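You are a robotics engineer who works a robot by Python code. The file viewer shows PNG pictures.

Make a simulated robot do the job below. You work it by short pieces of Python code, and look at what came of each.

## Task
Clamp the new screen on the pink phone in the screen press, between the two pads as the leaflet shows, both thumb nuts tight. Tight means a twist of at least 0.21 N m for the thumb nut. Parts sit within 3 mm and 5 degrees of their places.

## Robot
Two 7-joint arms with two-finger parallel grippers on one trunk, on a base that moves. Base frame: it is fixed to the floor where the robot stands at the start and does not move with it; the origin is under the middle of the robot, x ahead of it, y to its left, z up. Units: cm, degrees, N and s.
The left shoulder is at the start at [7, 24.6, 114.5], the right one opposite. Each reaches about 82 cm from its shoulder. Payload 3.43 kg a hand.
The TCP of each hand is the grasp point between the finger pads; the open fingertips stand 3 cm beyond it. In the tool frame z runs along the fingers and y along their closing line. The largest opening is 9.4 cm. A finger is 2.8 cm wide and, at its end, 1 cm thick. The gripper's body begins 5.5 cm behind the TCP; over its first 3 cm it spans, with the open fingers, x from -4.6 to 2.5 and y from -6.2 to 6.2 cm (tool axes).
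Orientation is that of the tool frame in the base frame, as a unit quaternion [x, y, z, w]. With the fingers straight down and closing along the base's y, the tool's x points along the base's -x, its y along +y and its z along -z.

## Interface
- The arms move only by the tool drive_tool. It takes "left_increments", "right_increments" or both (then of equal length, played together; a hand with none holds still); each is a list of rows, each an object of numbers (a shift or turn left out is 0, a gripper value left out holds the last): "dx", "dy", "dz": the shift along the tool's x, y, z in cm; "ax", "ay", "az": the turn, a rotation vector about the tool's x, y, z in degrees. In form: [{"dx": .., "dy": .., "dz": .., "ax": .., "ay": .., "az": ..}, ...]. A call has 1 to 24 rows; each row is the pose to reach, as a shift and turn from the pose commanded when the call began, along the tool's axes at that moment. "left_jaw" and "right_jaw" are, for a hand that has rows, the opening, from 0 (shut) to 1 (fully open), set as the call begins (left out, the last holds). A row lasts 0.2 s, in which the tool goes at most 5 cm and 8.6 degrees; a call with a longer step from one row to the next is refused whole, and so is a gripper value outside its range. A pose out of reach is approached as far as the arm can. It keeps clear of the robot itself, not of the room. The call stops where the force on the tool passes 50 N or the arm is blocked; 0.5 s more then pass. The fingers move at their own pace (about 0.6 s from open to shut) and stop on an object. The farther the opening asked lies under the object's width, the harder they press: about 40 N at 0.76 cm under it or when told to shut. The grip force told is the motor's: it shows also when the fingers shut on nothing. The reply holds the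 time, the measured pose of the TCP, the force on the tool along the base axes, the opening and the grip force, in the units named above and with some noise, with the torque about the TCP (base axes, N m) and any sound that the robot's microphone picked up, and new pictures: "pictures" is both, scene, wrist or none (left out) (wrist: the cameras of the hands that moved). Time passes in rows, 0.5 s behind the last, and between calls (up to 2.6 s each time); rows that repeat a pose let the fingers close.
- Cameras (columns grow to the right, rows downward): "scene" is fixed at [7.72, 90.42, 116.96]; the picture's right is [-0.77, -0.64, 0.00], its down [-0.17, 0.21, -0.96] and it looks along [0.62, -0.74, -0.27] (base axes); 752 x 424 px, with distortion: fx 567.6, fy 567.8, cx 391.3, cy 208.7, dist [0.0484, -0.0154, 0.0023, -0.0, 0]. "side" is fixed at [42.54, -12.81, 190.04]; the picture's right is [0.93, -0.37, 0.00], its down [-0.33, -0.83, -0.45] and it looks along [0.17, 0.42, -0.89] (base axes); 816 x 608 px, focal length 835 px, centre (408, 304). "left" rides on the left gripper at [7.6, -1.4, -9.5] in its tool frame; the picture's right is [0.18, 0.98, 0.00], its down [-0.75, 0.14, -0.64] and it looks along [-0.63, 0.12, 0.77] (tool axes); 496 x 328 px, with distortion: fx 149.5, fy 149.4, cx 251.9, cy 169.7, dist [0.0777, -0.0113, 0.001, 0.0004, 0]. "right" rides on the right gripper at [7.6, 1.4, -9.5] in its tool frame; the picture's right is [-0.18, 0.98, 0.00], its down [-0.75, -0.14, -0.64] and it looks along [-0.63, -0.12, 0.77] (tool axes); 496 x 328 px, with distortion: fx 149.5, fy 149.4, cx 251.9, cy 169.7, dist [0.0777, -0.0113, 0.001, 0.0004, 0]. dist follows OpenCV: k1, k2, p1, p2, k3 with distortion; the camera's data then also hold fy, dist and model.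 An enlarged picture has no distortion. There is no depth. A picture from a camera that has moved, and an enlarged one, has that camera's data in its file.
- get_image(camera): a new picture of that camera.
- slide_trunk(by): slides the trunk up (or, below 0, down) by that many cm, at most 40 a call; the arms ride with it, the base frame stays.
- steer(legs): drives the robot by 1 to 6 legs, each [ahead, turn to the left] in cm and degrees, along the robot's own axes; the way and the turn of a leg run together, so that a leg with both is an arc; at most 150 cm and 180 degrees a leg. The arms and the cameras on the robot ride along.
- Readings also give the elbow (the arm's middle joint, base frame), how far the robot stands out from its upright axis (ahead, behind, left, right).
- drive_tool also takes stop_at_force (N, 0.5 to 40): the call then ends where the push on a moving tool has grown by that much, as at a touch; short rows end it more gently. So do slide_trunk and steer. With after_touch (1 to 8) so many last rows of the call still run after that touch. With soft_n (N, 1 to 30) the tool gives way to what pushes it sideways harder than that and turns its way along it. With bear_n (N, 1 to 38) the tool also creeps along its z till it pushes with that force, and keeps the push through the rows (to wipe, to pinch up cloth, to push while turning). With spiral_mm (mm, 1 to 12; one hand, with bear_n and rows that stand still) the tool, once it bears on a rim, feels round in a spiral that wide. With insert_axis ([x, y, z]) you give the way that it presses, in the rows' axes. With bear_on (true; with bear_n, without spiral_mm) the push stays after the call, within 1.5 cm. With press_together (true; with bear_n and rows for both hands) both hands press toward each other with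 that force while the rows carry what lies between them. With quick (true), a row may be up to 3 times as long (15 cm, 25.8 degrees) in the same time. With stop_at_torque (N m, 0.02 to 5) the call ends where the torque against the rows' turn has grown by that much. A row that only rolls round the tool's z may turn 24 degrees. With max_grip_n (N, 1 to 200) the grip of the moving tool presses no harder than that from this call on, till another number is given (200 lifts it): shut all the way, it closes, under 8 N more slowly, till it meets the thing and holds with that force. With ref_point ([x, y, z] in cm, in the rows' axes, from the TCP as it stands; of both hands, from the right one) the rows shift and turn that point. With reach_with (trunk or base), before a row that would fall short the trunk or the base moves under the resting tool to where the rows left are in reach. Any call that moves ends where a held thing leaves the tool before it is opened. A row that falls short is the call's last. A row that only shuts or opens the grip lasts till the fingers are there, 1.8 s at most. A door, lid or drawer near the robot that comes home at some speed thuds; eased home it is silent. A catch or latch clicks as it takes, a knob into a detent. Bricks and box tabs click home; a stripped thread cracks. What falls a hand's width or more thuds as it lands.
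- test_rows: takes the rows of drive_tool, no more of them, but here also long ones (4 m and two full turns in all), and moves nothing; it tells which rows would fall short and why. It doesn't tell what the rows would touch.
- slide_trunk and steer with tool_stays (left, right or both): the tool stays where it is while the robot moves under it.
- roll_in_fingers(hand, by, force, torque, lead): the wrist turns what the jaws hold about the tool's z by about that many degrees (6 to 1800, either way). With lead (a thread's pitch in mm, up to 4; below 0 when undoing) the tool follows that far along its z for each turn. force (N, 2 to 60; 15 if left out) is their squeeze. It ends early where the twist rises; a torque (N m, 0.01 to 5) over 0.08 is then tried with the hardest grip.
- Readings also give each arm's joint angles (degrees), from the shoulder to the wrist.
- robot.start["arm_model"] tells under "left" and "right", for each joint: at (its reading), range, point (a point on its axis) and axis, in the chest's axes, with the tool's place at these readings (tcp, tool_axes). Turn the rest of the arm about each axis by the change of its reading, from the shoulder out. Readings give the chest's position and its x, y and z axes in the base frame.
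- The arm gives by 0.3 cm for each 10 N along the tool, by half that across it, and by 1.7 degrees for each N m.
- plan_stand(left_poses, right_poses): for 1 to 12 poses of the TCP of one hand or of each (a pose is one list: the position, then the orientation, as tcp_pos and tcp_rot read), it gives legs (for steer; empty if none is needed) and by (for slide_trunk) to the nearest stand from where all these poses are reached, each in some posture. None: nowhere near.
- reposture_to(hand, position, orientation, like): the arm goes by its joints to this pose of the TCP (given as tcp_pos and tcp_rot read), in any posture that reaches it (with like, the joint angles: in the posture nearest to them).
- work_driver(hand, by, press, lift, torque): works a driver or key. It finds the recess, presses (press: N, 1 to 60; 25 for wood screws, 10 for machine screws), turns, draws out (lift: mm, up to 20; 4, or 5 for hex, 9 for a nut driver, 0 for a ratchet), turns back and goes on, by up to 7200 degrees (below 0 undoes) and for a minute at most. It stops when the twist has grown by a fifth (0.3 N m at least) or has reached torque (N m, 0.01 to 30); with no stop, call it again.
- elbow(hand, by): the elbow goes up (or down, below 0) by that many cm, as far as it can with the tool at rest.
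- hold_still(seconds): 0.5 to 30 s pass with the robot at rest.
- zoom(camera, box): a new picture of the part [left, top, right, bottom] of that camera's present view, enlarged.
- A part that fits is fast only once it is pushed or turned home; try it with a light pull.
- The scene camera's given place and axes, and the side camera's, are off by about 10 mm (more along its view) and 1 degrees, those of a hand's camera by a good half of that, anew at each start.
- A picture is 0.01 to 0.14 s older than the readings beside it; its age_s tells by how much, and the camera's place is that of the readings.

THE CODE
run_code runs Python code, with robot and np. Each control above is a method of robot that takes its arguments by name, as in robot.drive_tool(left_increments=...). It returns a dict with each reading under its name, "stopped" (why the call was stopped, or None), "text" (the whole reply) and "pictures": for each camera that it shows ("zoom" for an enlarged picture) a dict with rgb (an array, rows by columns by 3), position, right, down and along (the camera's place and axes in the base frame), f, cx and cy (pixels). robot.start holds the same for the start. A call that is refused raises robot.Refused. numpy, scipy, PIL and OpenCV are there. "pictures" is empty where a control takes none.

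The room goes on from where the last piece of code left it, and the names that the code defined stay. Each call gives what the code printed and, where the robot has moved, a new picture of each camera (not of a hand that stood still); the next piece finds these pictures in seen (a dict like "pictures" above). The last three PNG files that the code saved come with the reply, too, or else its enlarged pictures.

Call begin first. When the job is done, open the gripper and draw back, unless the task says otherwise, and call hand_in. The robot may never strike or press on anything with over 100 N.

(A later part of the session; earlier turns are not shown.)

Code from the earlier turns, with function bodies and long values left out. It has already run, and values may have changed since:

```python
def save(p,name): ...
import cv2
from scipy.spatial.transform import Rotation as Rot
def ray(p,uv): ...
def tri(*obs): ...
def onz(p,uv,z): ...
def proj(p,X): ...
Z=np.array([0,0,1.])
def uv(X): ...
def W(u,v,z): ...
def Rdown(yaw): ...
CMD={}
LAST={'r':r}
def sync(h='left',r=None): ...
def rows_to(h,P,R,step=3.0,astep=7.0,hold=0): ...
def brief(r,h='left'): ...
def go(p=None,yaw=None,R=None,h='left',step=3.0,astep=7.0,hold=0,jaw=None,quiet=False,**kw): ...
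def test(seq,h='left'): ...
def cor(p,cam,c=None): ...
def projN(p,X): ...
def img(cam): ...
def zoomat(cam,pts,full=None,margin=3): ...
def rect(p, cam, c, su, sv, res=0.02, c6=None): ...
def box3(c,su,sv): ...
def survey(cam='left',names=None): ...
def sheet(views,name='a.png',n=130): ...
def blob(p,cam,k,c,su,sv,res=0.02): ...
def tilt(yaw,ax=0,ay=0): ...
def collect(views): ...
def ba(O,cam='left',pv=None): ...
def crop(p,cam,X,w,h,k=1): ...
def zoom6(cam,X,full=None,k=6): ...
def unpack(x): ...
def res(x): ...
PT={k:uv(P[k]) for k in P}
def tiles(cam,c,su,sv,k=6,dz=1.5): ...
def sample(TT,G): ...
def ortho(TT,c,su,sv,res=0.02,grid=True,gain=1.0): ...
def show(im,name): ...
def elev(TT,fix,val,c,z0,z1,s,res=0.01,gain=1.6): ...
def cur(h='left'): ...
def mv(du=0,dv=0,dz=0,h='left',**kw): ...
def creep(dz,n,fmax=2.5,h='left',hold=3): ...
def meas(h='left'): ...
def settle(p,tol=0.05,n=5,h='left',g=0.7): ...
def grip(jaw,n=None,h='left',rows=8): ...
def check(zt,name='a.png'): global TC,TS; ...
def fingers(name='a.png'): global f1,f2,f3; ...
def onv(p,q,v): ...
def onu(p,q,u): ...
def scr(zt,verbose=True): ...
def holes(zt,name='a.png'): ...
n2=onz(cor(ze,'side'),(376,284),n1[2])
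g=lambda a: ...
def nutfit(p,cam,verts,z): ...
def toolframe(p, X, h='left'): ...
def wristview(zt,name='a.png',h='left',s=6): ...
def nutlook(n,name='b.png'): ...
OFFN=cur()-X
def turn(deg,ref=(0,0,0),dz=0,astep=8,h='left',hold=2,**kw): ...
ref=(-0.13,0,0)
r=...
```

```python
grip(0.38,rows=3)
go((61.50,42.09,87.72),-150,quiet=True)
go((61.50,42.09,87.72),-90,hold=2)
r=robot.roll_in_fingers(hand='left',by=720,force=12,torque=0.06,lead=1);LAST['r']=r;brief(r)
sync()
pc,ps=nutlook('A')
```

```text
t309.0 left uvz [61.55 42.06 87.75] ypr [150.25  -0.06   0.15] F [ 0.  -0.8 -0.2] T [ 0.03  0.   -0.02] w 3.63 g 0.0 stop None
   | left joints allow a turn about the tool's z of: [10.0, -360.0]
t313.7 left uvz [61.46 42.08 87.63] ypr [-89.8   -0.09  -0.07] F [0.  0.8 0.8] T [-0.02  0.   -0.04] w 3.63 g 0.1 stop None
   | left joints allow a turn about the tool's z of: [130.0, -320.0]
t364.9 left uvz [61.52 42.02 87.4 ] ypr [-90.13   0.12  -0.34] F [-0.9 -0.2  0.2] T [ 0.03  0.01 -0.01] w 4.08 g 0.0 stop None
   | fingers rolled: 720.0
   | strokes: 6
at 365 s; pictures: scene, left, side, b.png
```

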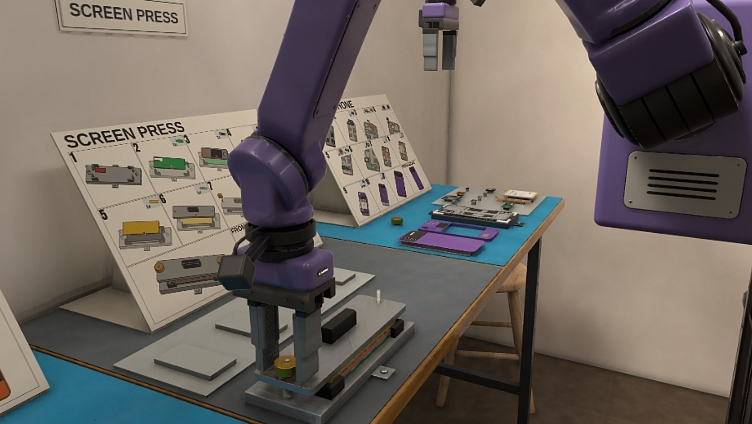

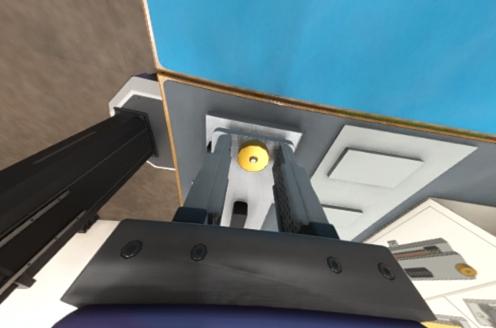

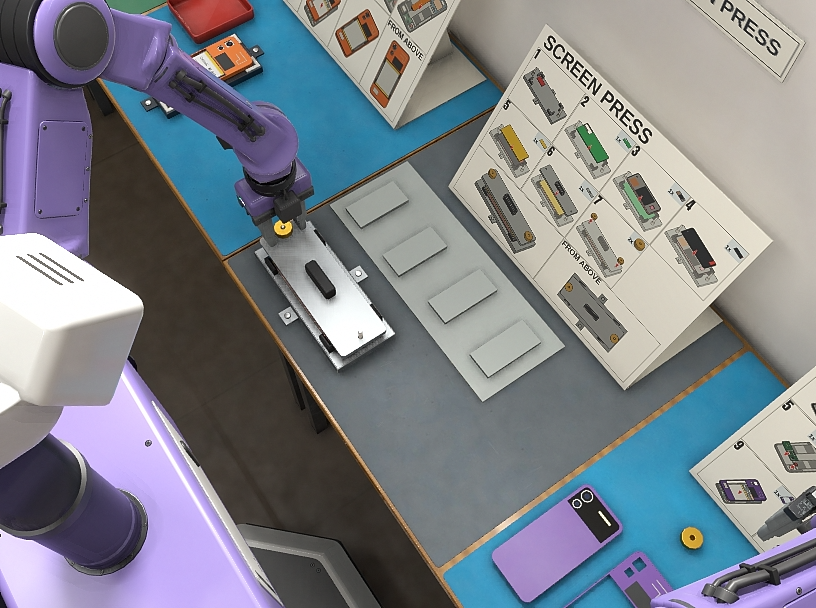

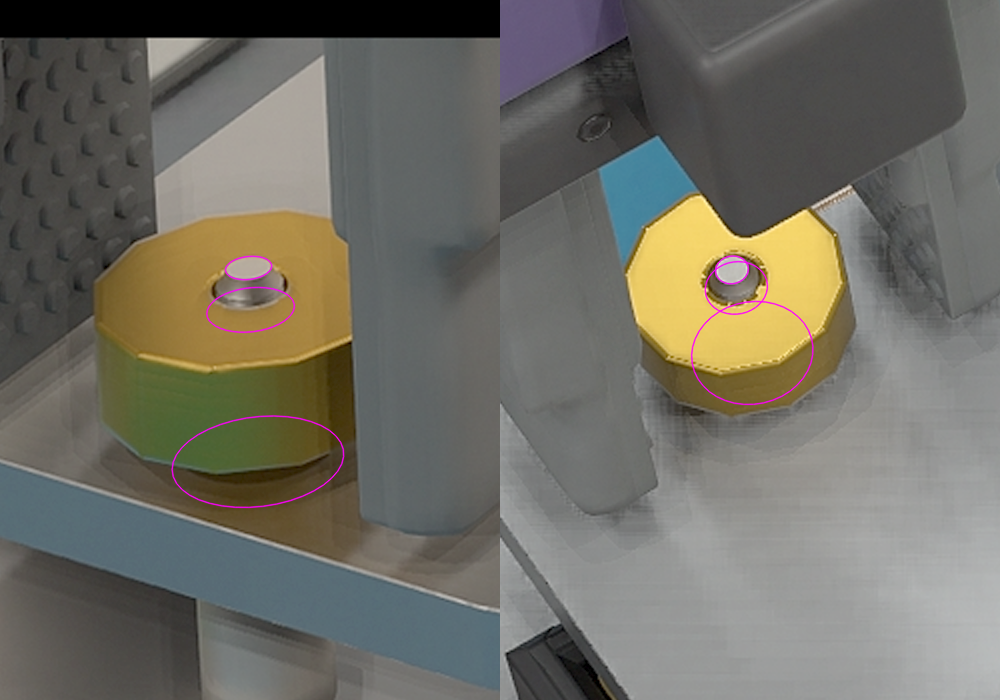

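```python
mv(dz=7,step=1.5,quiet=True)
go((60,52,99),-90,hold=1)
sync('right')
print(cur('right'))
test([((78,-25.3,100),-12),((80.93,-25.3,83.6),-12),((78,-25.3,95),-12),((61.45,21.3,95),0),((61.45,21.3,87.5),0)],h='right')
go((79,-25.3,100),-12.06,h='right',jaw=0.40,quiet=True)
go((80.93,-25.3,88),h='right',step=2,hold=3)
pw=wristview(88-81.57,h='right')
```

```text
t367.9 left uvz [60.04 52.16 99.03] ypr [-90.29  -0.18  -0.14] F [ 0.  -0.9  0. ] T [ 0.01 -0.02  0.01] w 4.08 g 0.0 stop None
   | left joints allow a turn about the tool's z of: [70.0, -320.0]
[ 74.61 -33.35 116.93]
every row is in reach
t372.0 right uvz [ 80.94 -25.26  87.91] ypr [-12.05   0.14   0.09] F [-0.1 -0.2  1. ] T [ 0.01 -0.03  0.02] w 3.76 g 0.0 stop None
   | right joints allow a turn about the tool's z of: [170.0, -230.0]
at 372 s; pictures: scene, right, left, side, a.png
```

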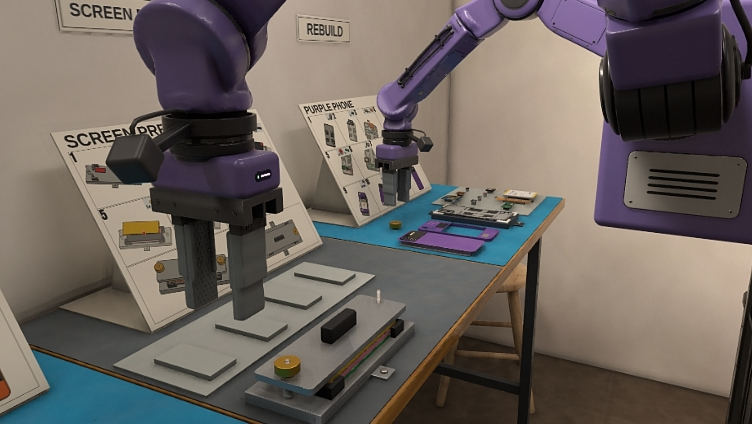

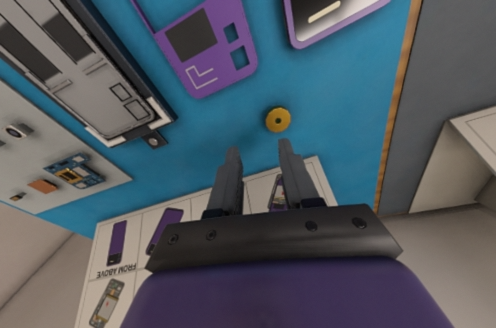

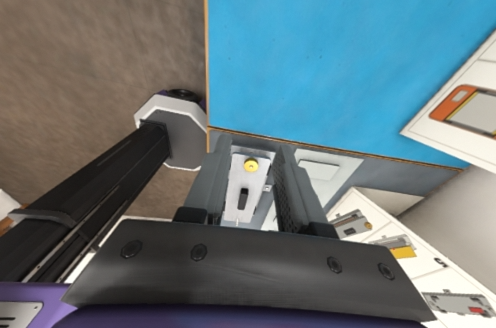

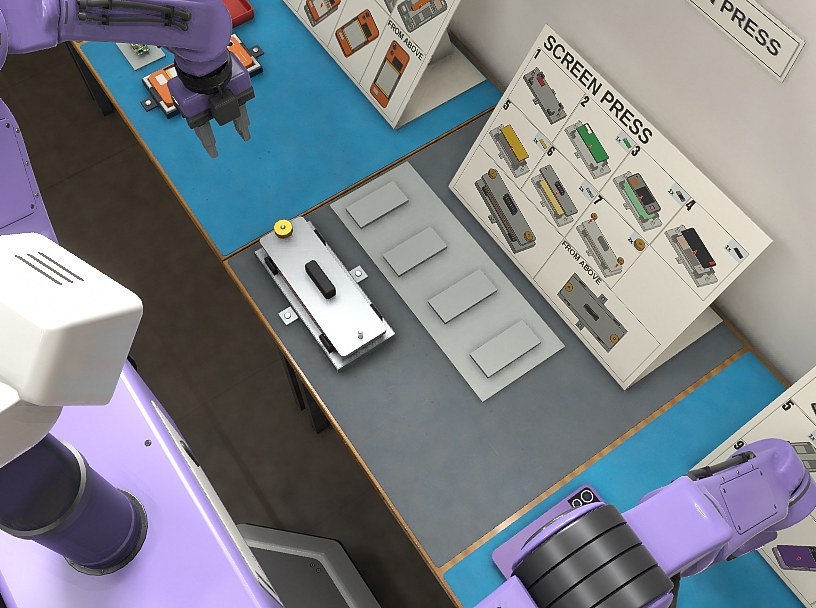

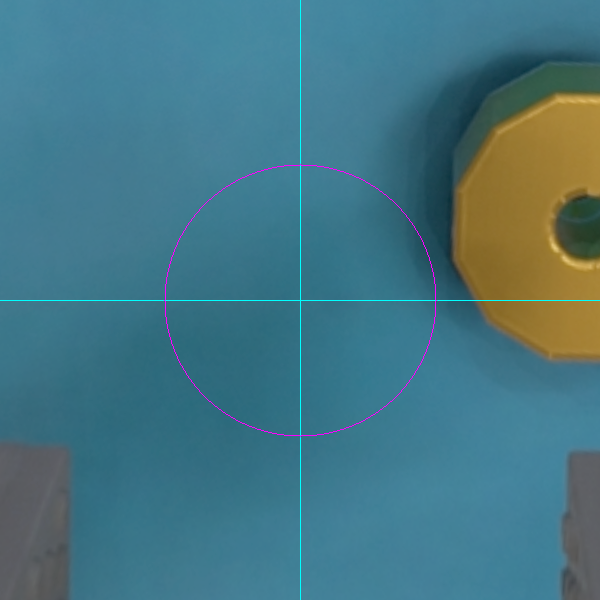

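```python
fc=img('scene');fs=img('side')
old=robot.start['pictures']
def side_by(a,b,box,k):
    x0,y0,x1,y1=box
    return np.hstack([cv2.resize(np.asarray(p['rgb']).astype('uint8')[y0:y1,x0:x1],None,fx=k,fy=k,interpolation=cv2.INTER_CUBIC) for p in (a,b)])
show(side_by(old['scene'],fc,(340,160,570,290),3),'a.png')
show(side_by(old['side'],fs,(470,420,816,608),2),'b.png')
pn=crop(zoom6('scene',n2,fc),'scene',n2-.5*Z,700,500,2);save(pn,'c.png')
print(projN(cor(pn,'scene'),W(80.93,-25.29,81.57)))
```

```text
[351.91 225.92]
at 372 s; pictures: a.png, b.png, c.png
```

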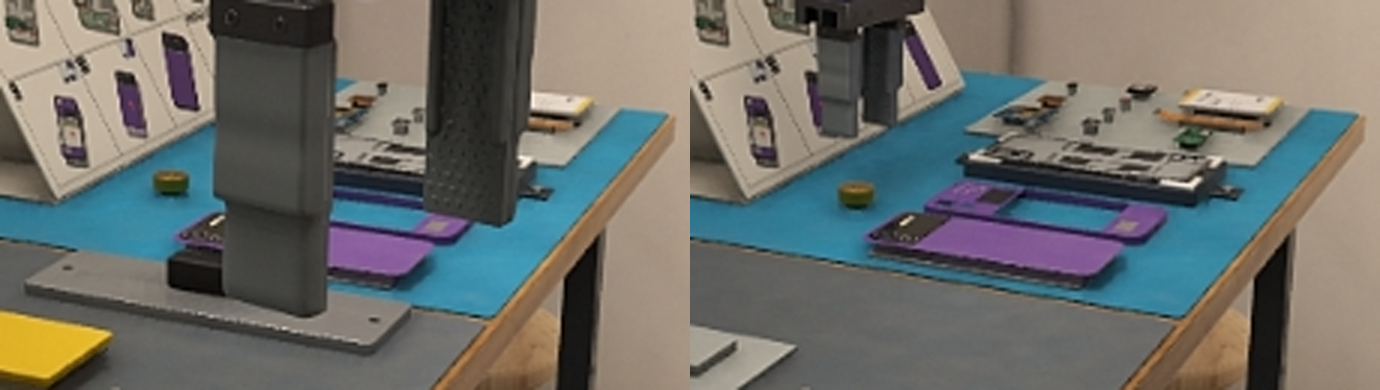

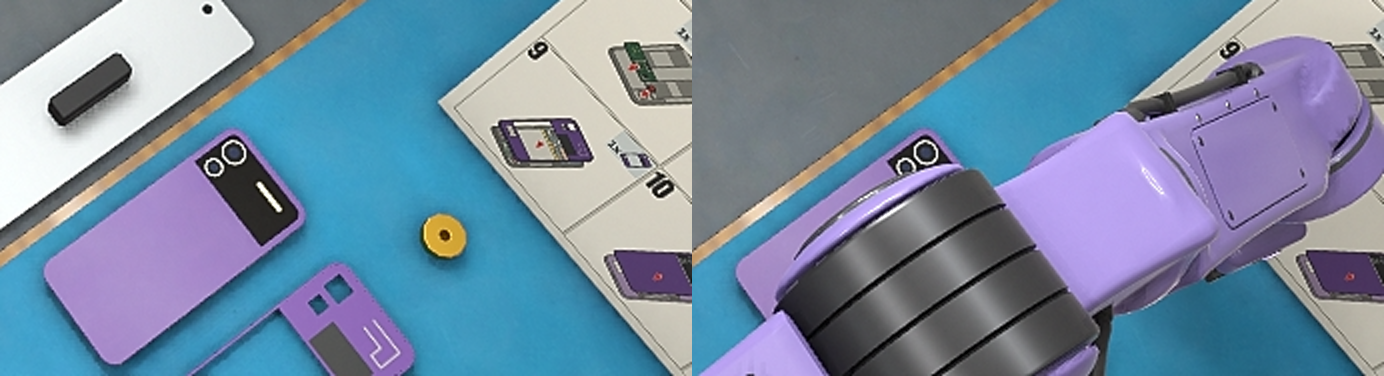

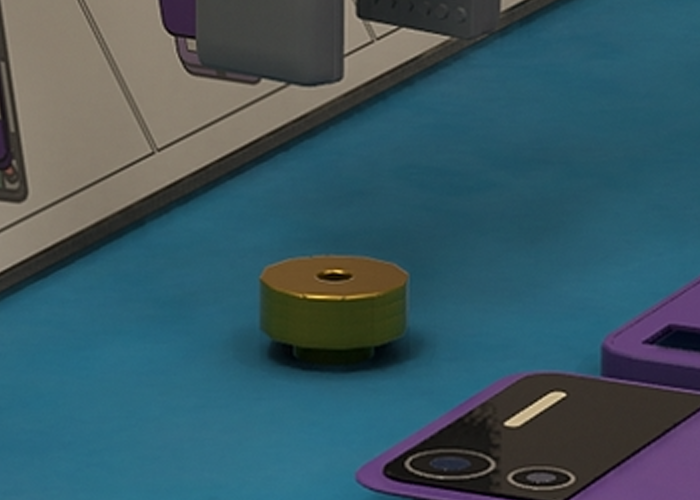

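```python
N2=uv(onz(cor(pn,'scene'),(335,275),81.57));print(N2)
go((N2[0],N2[1],87),h='right',step=1.5,hold=3)
robot.hold_still(seconds=2)
pn=crop(zoom6('scene',n2),'scene',n2-.5*Z,700,500,2);save(pn,'c.png')
pw=wristview(87-81.57,h='right')
```

```text
[ 79.78 -22.17  81.57]
t373.3 right uvz [ 79.85 -22.32  86.93] ypr [-12.05   0.14   0.09] F [-0.1 -0.7 -0.2] T [-0.02  0.01 -0.03] w 3.76 g 0.0 stop None
   | right joints allow a turn about the tool's z of: [160.0, -240.0]
at 375 s; pictures: scene, right, side, c.png, a.png
```

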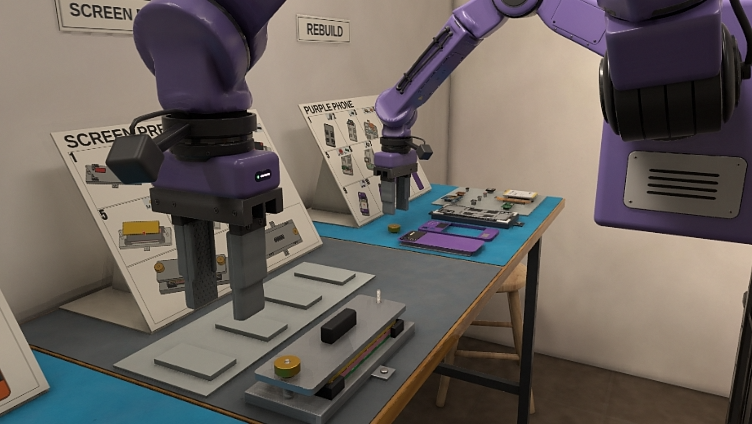

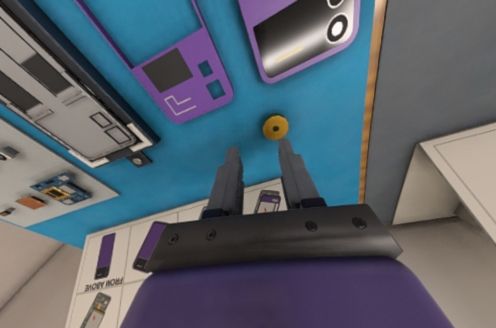

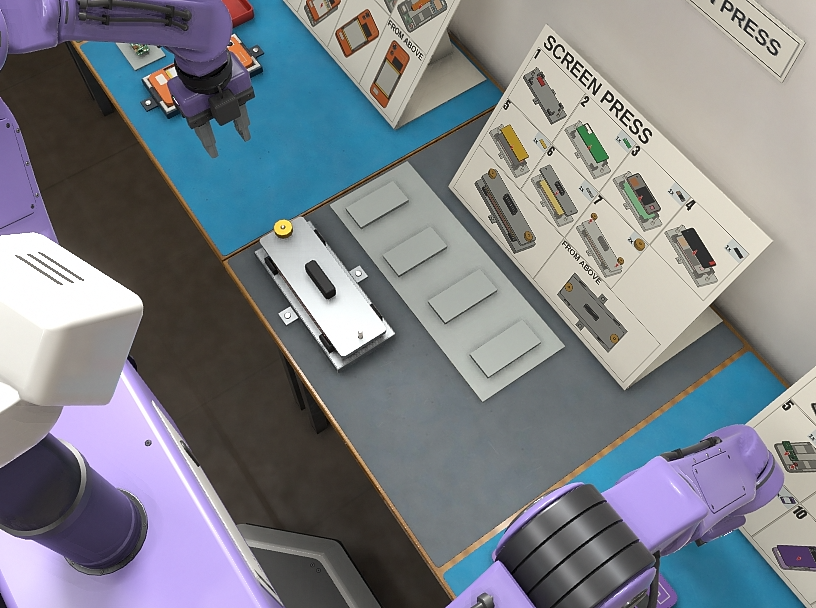

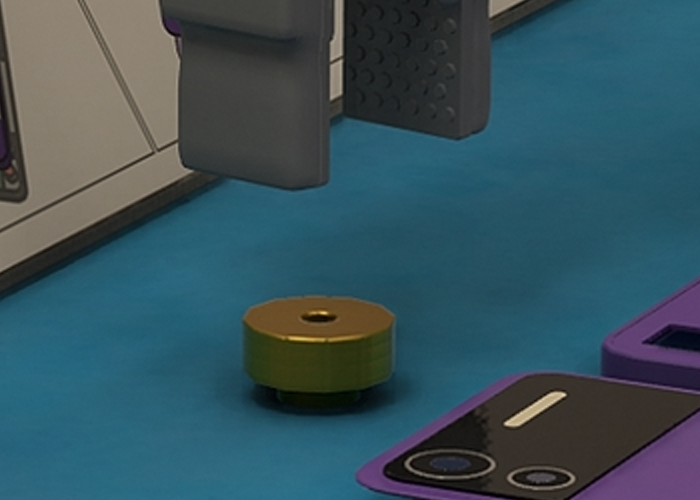

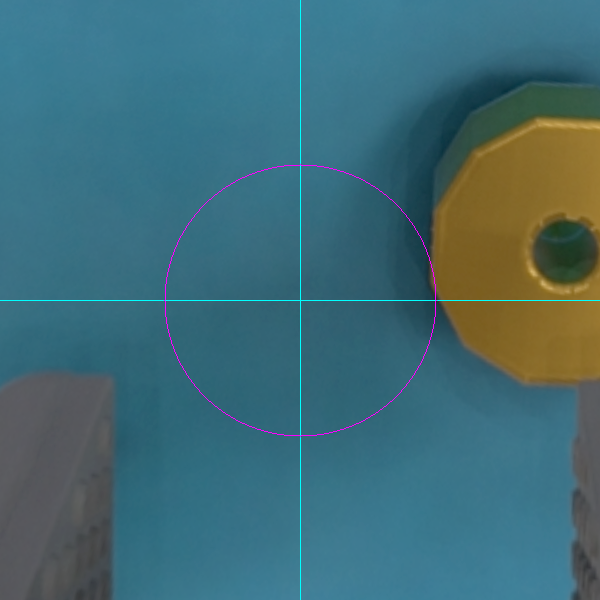

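```python
ims=[]
for i in range(4):
    r=robot.hold_still(seconds=1);print(r['clock'],[l for l in r['text'].split('\n') if 'sound' in l or 'heard' in l])
    pn=crop(zoom6('scene',n2),'scene',n2-.5*Z,700,500,2);ims.append(pn['rgb'][200:500,100:500])
show(np.hstack(ims),'a.png')
print(uv(onz(cor(pn,'scene'),(319,317),81.57)))
```

```text
376.3 []
377.3 []
378.3 []
379.3 []
[ 78.87 -19.62  81.57]
at 379 s; pictures: scene, side, a.png
```

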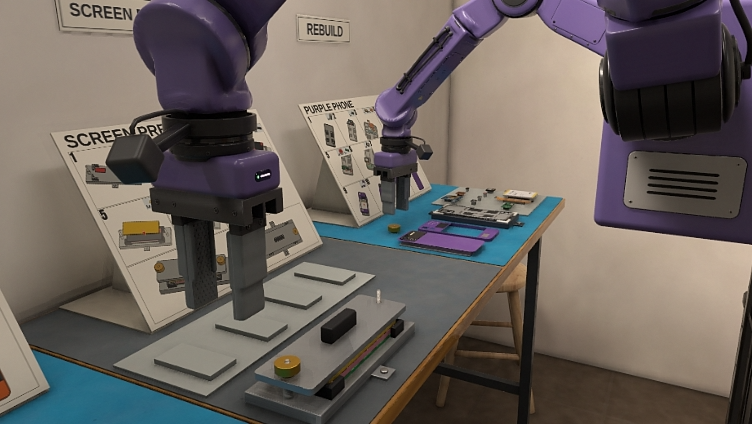

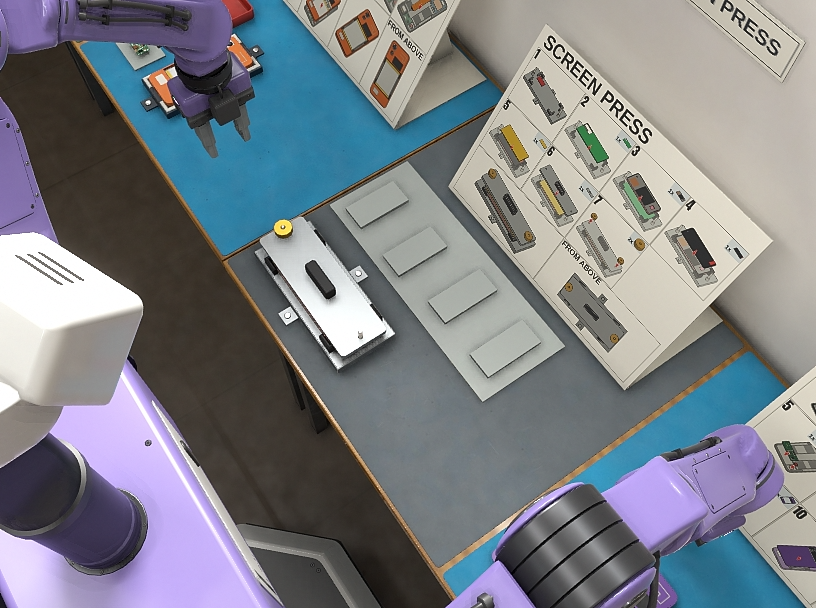

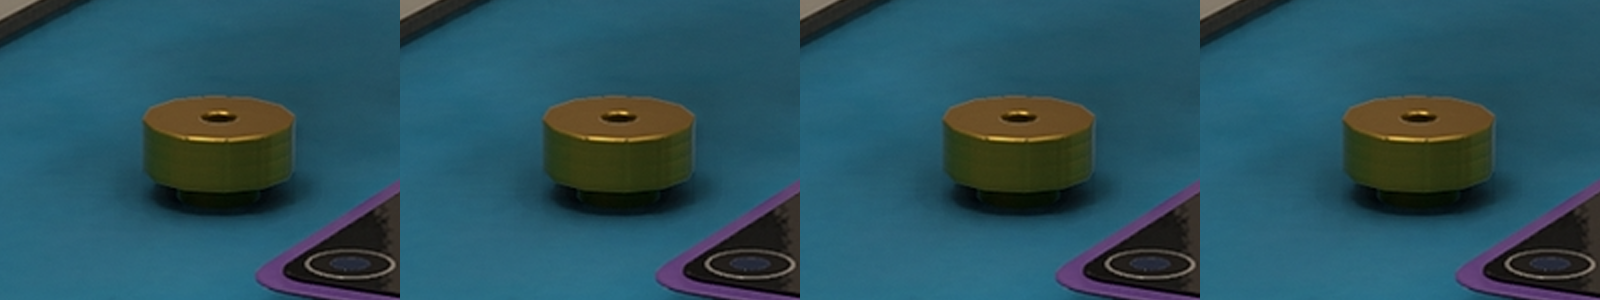

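```python
go((78.85,-19.55,86),h='right',step=1.5,hold=3)
pn=crop(zoom6('scene',n2),'scene',n2-.5*Z,700,500,2);save(pn,'c.png')
pw=wristview(86-81.57,h='right')
```

```text
t380.4 right uvz [ 78.92 -19.62  85.84] ypr [-12.05   0.16   0.2 ] F [-0.3 -0.7  0.1] T [ 0.    0.01 -0.01] w 3.76 g 0.1 stop None
   | right joints allow a turn about the tool's z of: [110.0, -240.0]
at 380 s; pictures: scene, right, side, c.png, a.png
```

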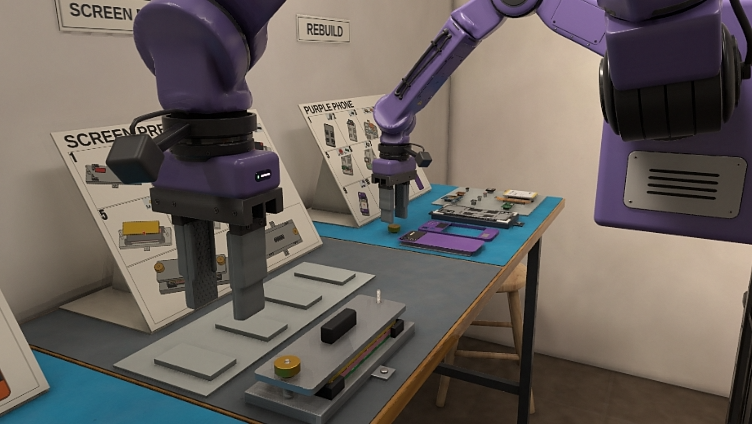

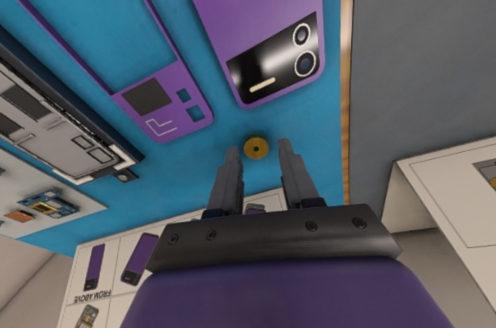

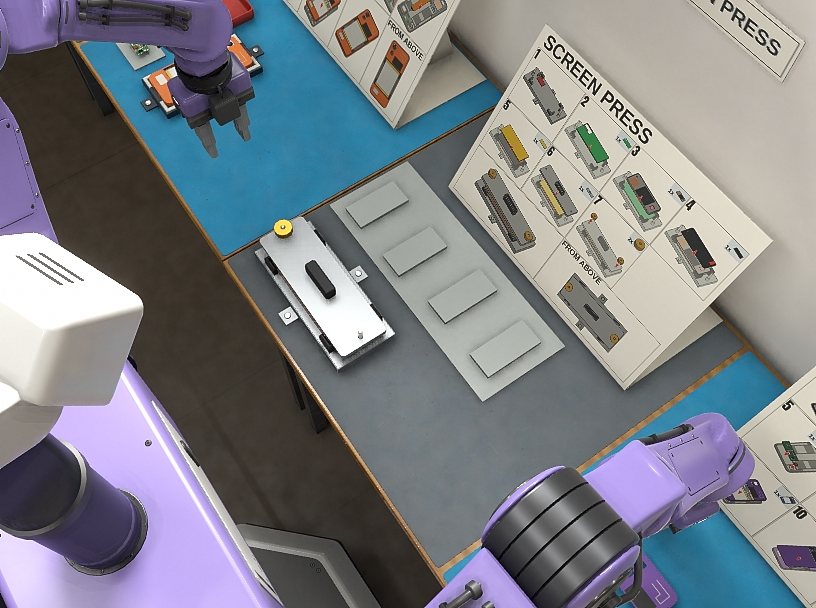

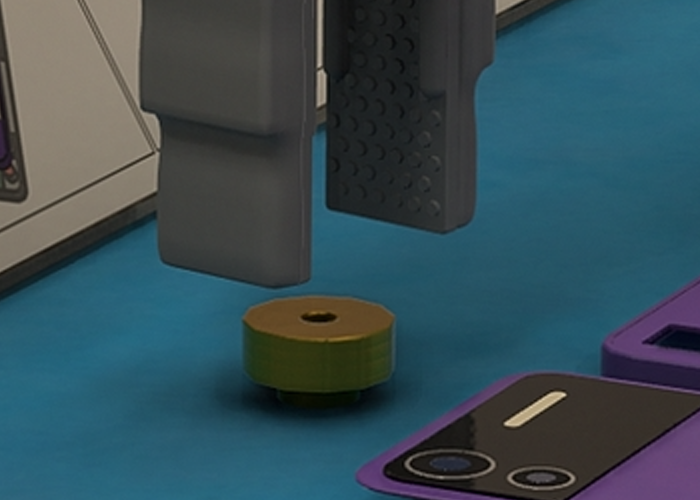

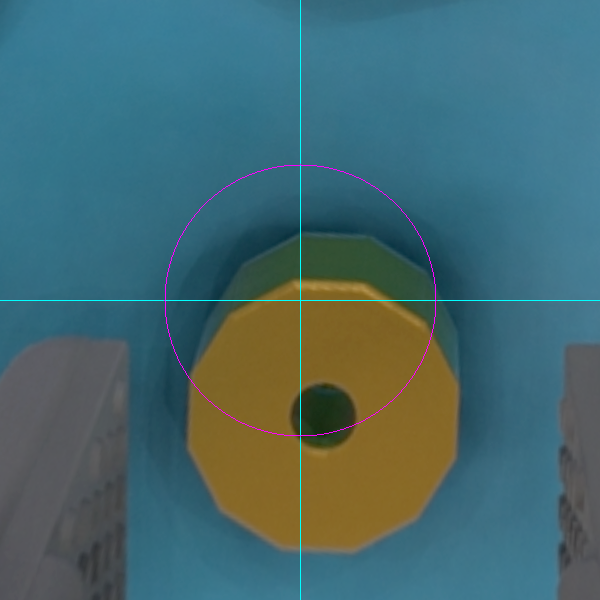

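```python
go((79.0,-19.85,84.6),-14,h='right',step=.7,hold=3,stop_at_force=5)
pn=crop(zoom6('scene',n2),'scene',n2-.5*Z,700,500,2);save(pn,'c.png')
pw=wristview(3.0,h='right',s=7)
```

```text
t381.8 right uvz [ 79.07 -19.85  84.61] ypr [-14.12   0.17   0.2 ] F [-0.5  0.9 -0.3] T [-0.02 -0.01 -0.01] w 3.76 g 0.0 stop None
   | right joints allow a turn about the tool's z of: [120.0, -240.0]
at 382 s; pictures: scene, right, side, c.png, a.png
```

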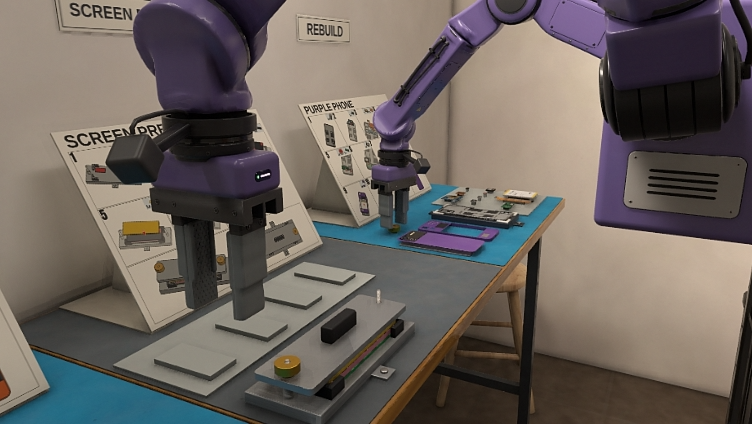

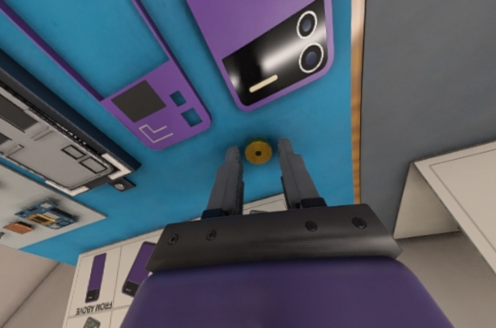

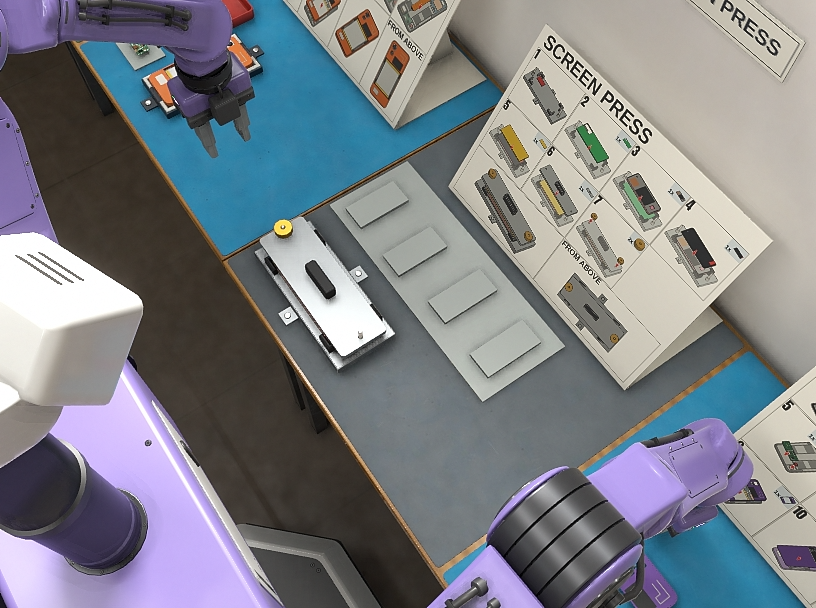

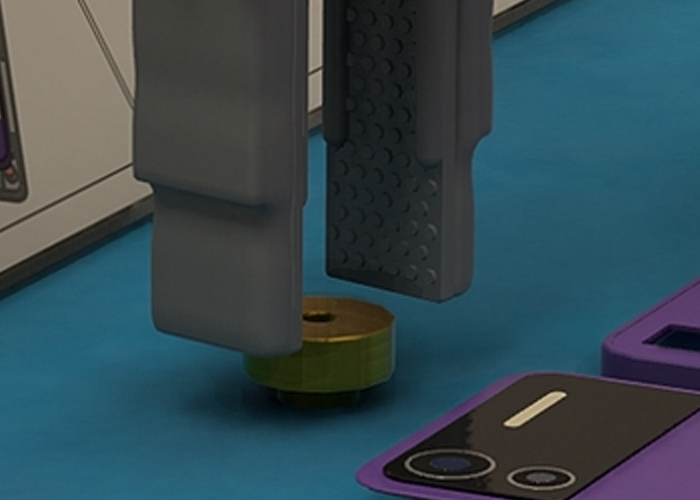

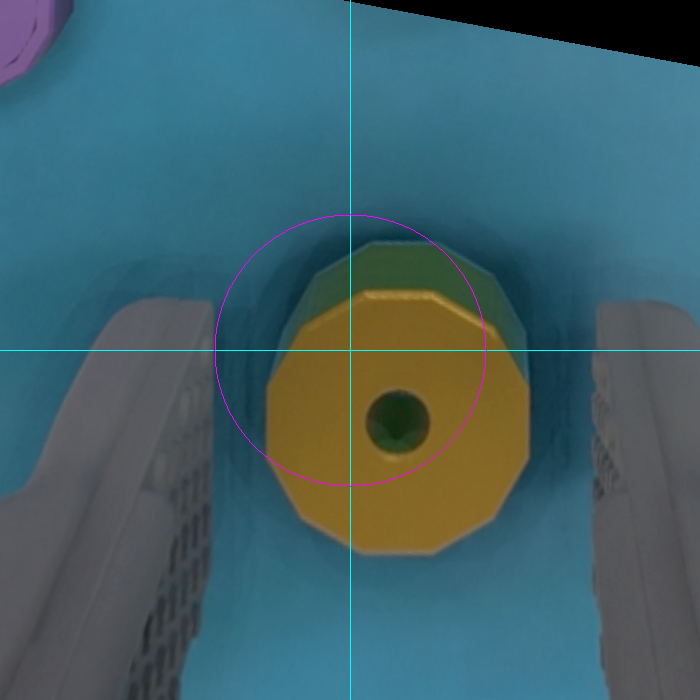

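```python
go((78.91,-19.9,83.65),h='right',step=.4,hold=3,stop_at_force=5)
grip(0,20,h='right'); zgr=cur('right')[2]
mv(dz=1.5,step=.5,h='right',quiet=True)
mv(dz=9,step=2,h='right',hold=1)
pw=wristview(2.05,h='right',s=7)
```

```text
t383.2 right uvz [ 78.94 -20.    83.56] ypr [-14.     0.05   0.22] F [ 1.2 -1.   0.2] T [-0.01 -0.02  0.02] w 3.76 g 0.1 stop None
   | right joints allow a turn about the tool's z of: [130.0, -240.0]
t385.8 right uvz [ 78.96 -19.96  83.55] ypr [-14.    -0.22   0.05] F [-0.2 -1.  -0.7] T [-0.01 -0.01 -0.03] w 2.62 g 18.9 stop None
   | right joints allow a turn about the tool's z of: [130.0, -240.0]
t388.6 right uvz [ 78.9  -19.93  94.32] ypr [-14.    -0.22   0.05] F [-0.5  0.   0.3] T [ 0.05 -0.02 -0.02] w 2.62 g 18.5 stop None
   | right joints allow a turn about the tool's z of: [90.0, -250.0]
at 389 s; pictures: scene, right, side, a.png
```

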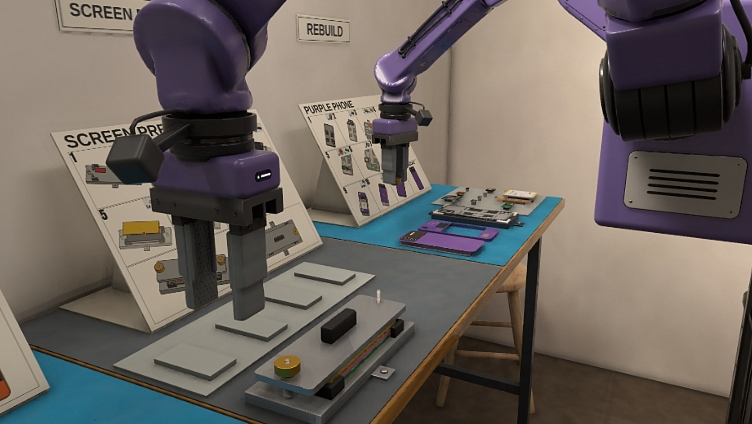

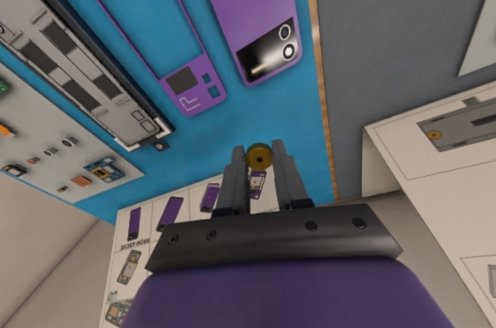

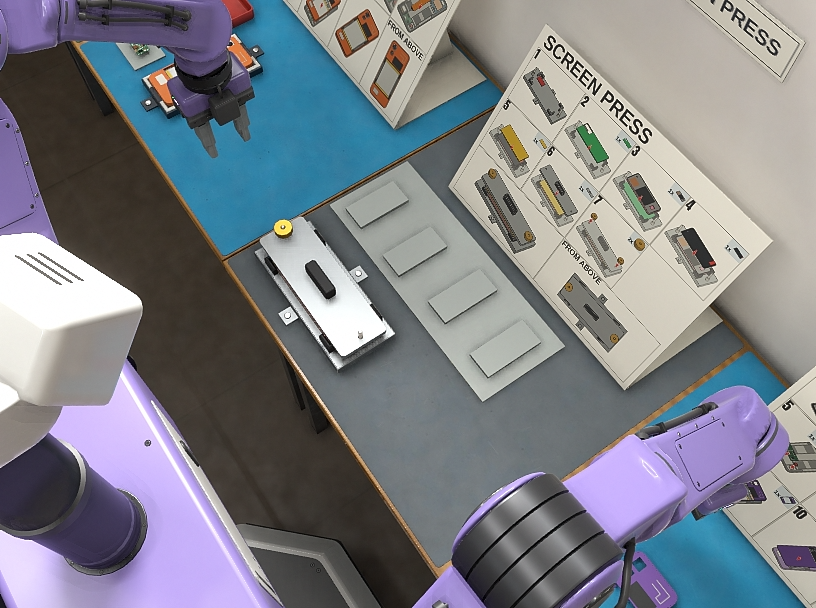

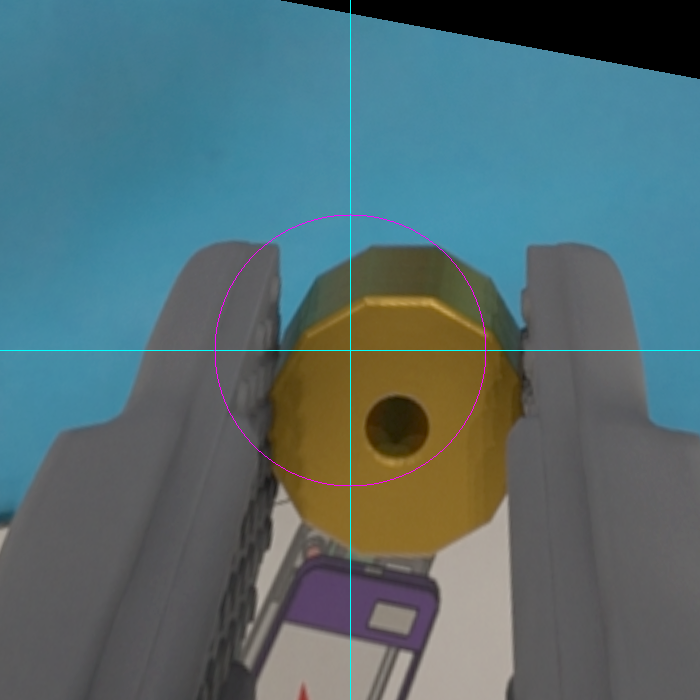

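```python
test([((70,0,95),30),((61.45,21.3,94),90),((61.45,21.3,87.5),90)],h='right')
go((70,0,95),30,h='right',step=2.5,quiet=True)
go((61.45,21.32,94),90,h='right',step=2.5,quiet=True)
go((61.45,21.32,91.5),h='right',step=1,hold=3)
def nutlook(n,zt,name='b.png'):
    c=PT[n]
    pc=zoom6('scene',W(c[0],c[1],(zt+84)/2)); ps=zoom6('side',W(c[0],c[1],zt-1.5))
    pc=crop(pc,'scene',W(c[0],c[1],(zt+84.5)/2),500,700,2); ps=crop(ps,'side',W(c[0],c[1],zt-1.5),500,700,2)
    ims=[]
    for p,cam in ((pc,'scene'),(ps,'side')):
        im=(255*(p['rgb']/255.)**.65).astype('uint8').copy()
        for z,r in ((zt,.38),(85.7,.2)):
            t=np.linspace(0,2*np.pi,40);q=projN(cor(p,cam),np.array([W(c[0]+r*np.cos(a),c[1]+r*np.sin(a),z) for a in t]))
            cv2.polylines(im,[np.round(q*16).astype('int32')],True,(255,0,255),1,cv2.LINE_AA,4)
        ims.append(im)
    show(np.hstack(ims),name);return pc,ps
pc,ps=nutlook('B',cur('right')[2]-zgr+81.57)
pw=wristview(2.05,h='right',s=8)
```

```text
every row is in reach
t394.8 right uvz [61.52 21.3  91.52] ypr [89.87 -0.07  0.09] F [-0.2  0.  -0.1] T [-0.01  0.04  0.03] w 2.62 g 18.6 stop None
   | right joints allow a turn about the tool's z of: [10.0, -210.0]
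at 395 s; pictures: scene, right, side, b.png, a.png
```

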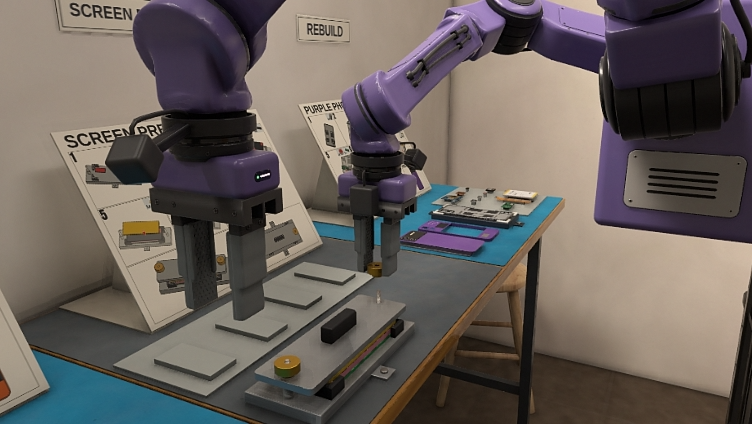

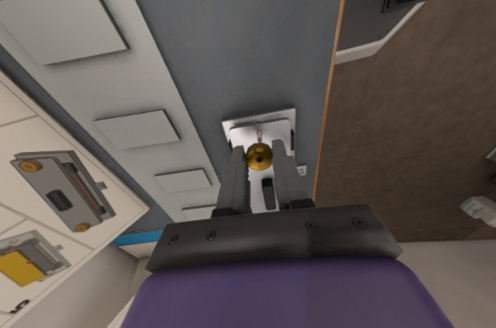

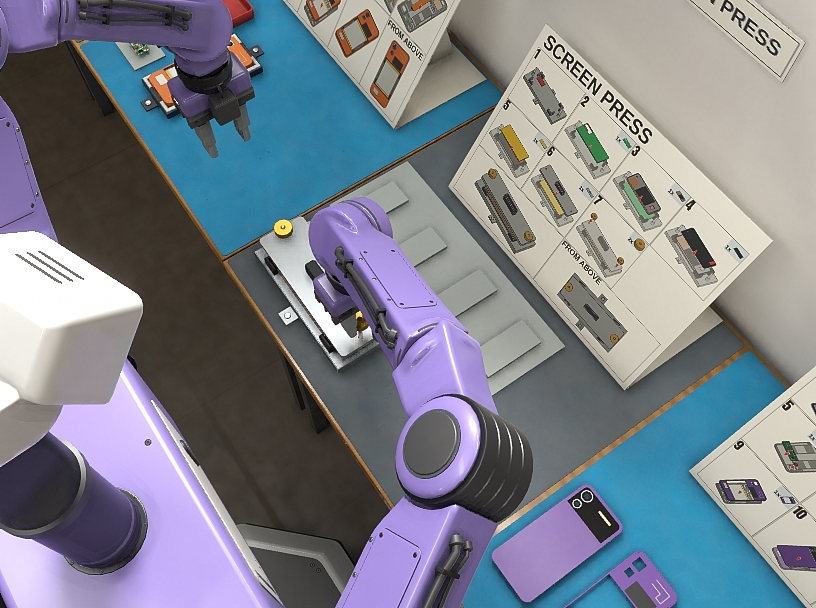

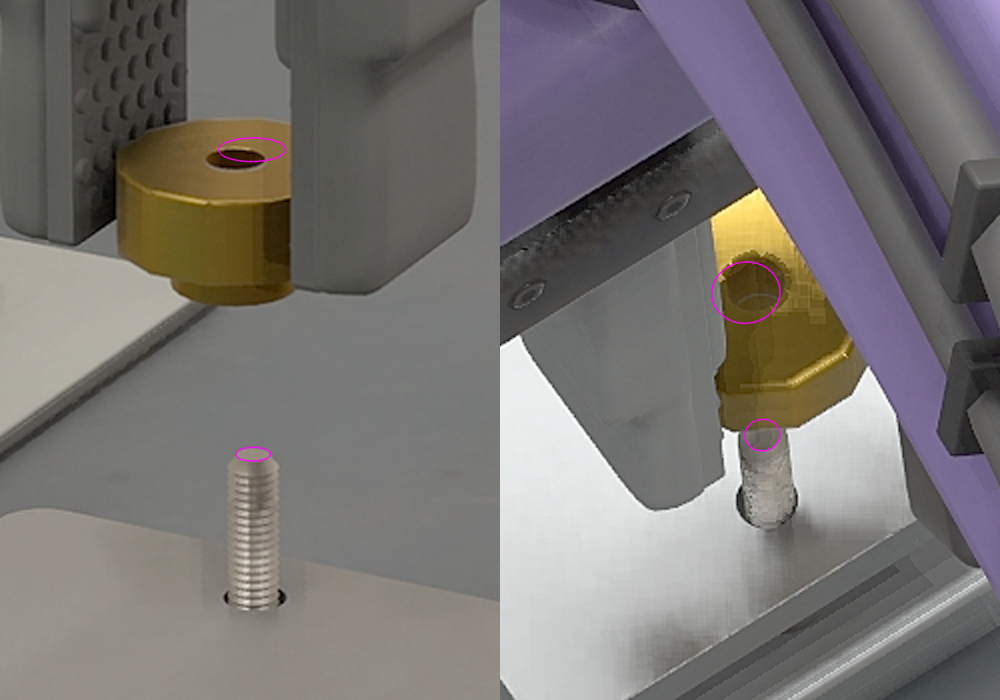

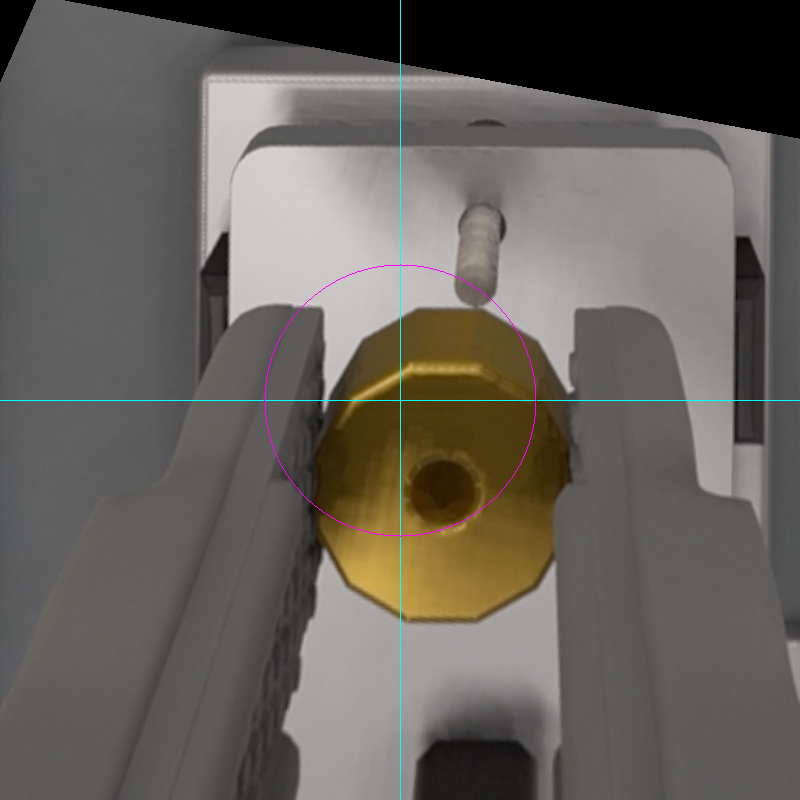

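```python
X,e=tri((cor(pc,'scene'),(236,158)),(cor(ps,'side'),(257,281)));X=uv(X);print(X,e,PT['B']-X,cur('right')-X)
OFFR=cur('right')-X
go((PT['B'][0]+OFFR[0],PT['B'][1]+OFFR[1],85.7+1.52+0.25+OFFR[2]),h='right',step=.5,hold=3)
pc,ps=nutlook('B',cur('right')[2]-OFFR[2])
```

```text
[61.64 21.4  89.32] [0.02, 0.02] [-0.19 -0.08 -3.62] [-0.19 -0.08  2.18]
t396.3 right uvz [61.41 21.2  89.57] ypr [89.87 -0.07  0.09] F [-0.7  0.  -1.5] T [-0.01 -0.01  0.01] w 2.62 g 18.8 stop None
   | right joints allow a turn about the tool's z of: [20.0, -200.0]
at 396 s; pictures: scene, right, side, b.png
```

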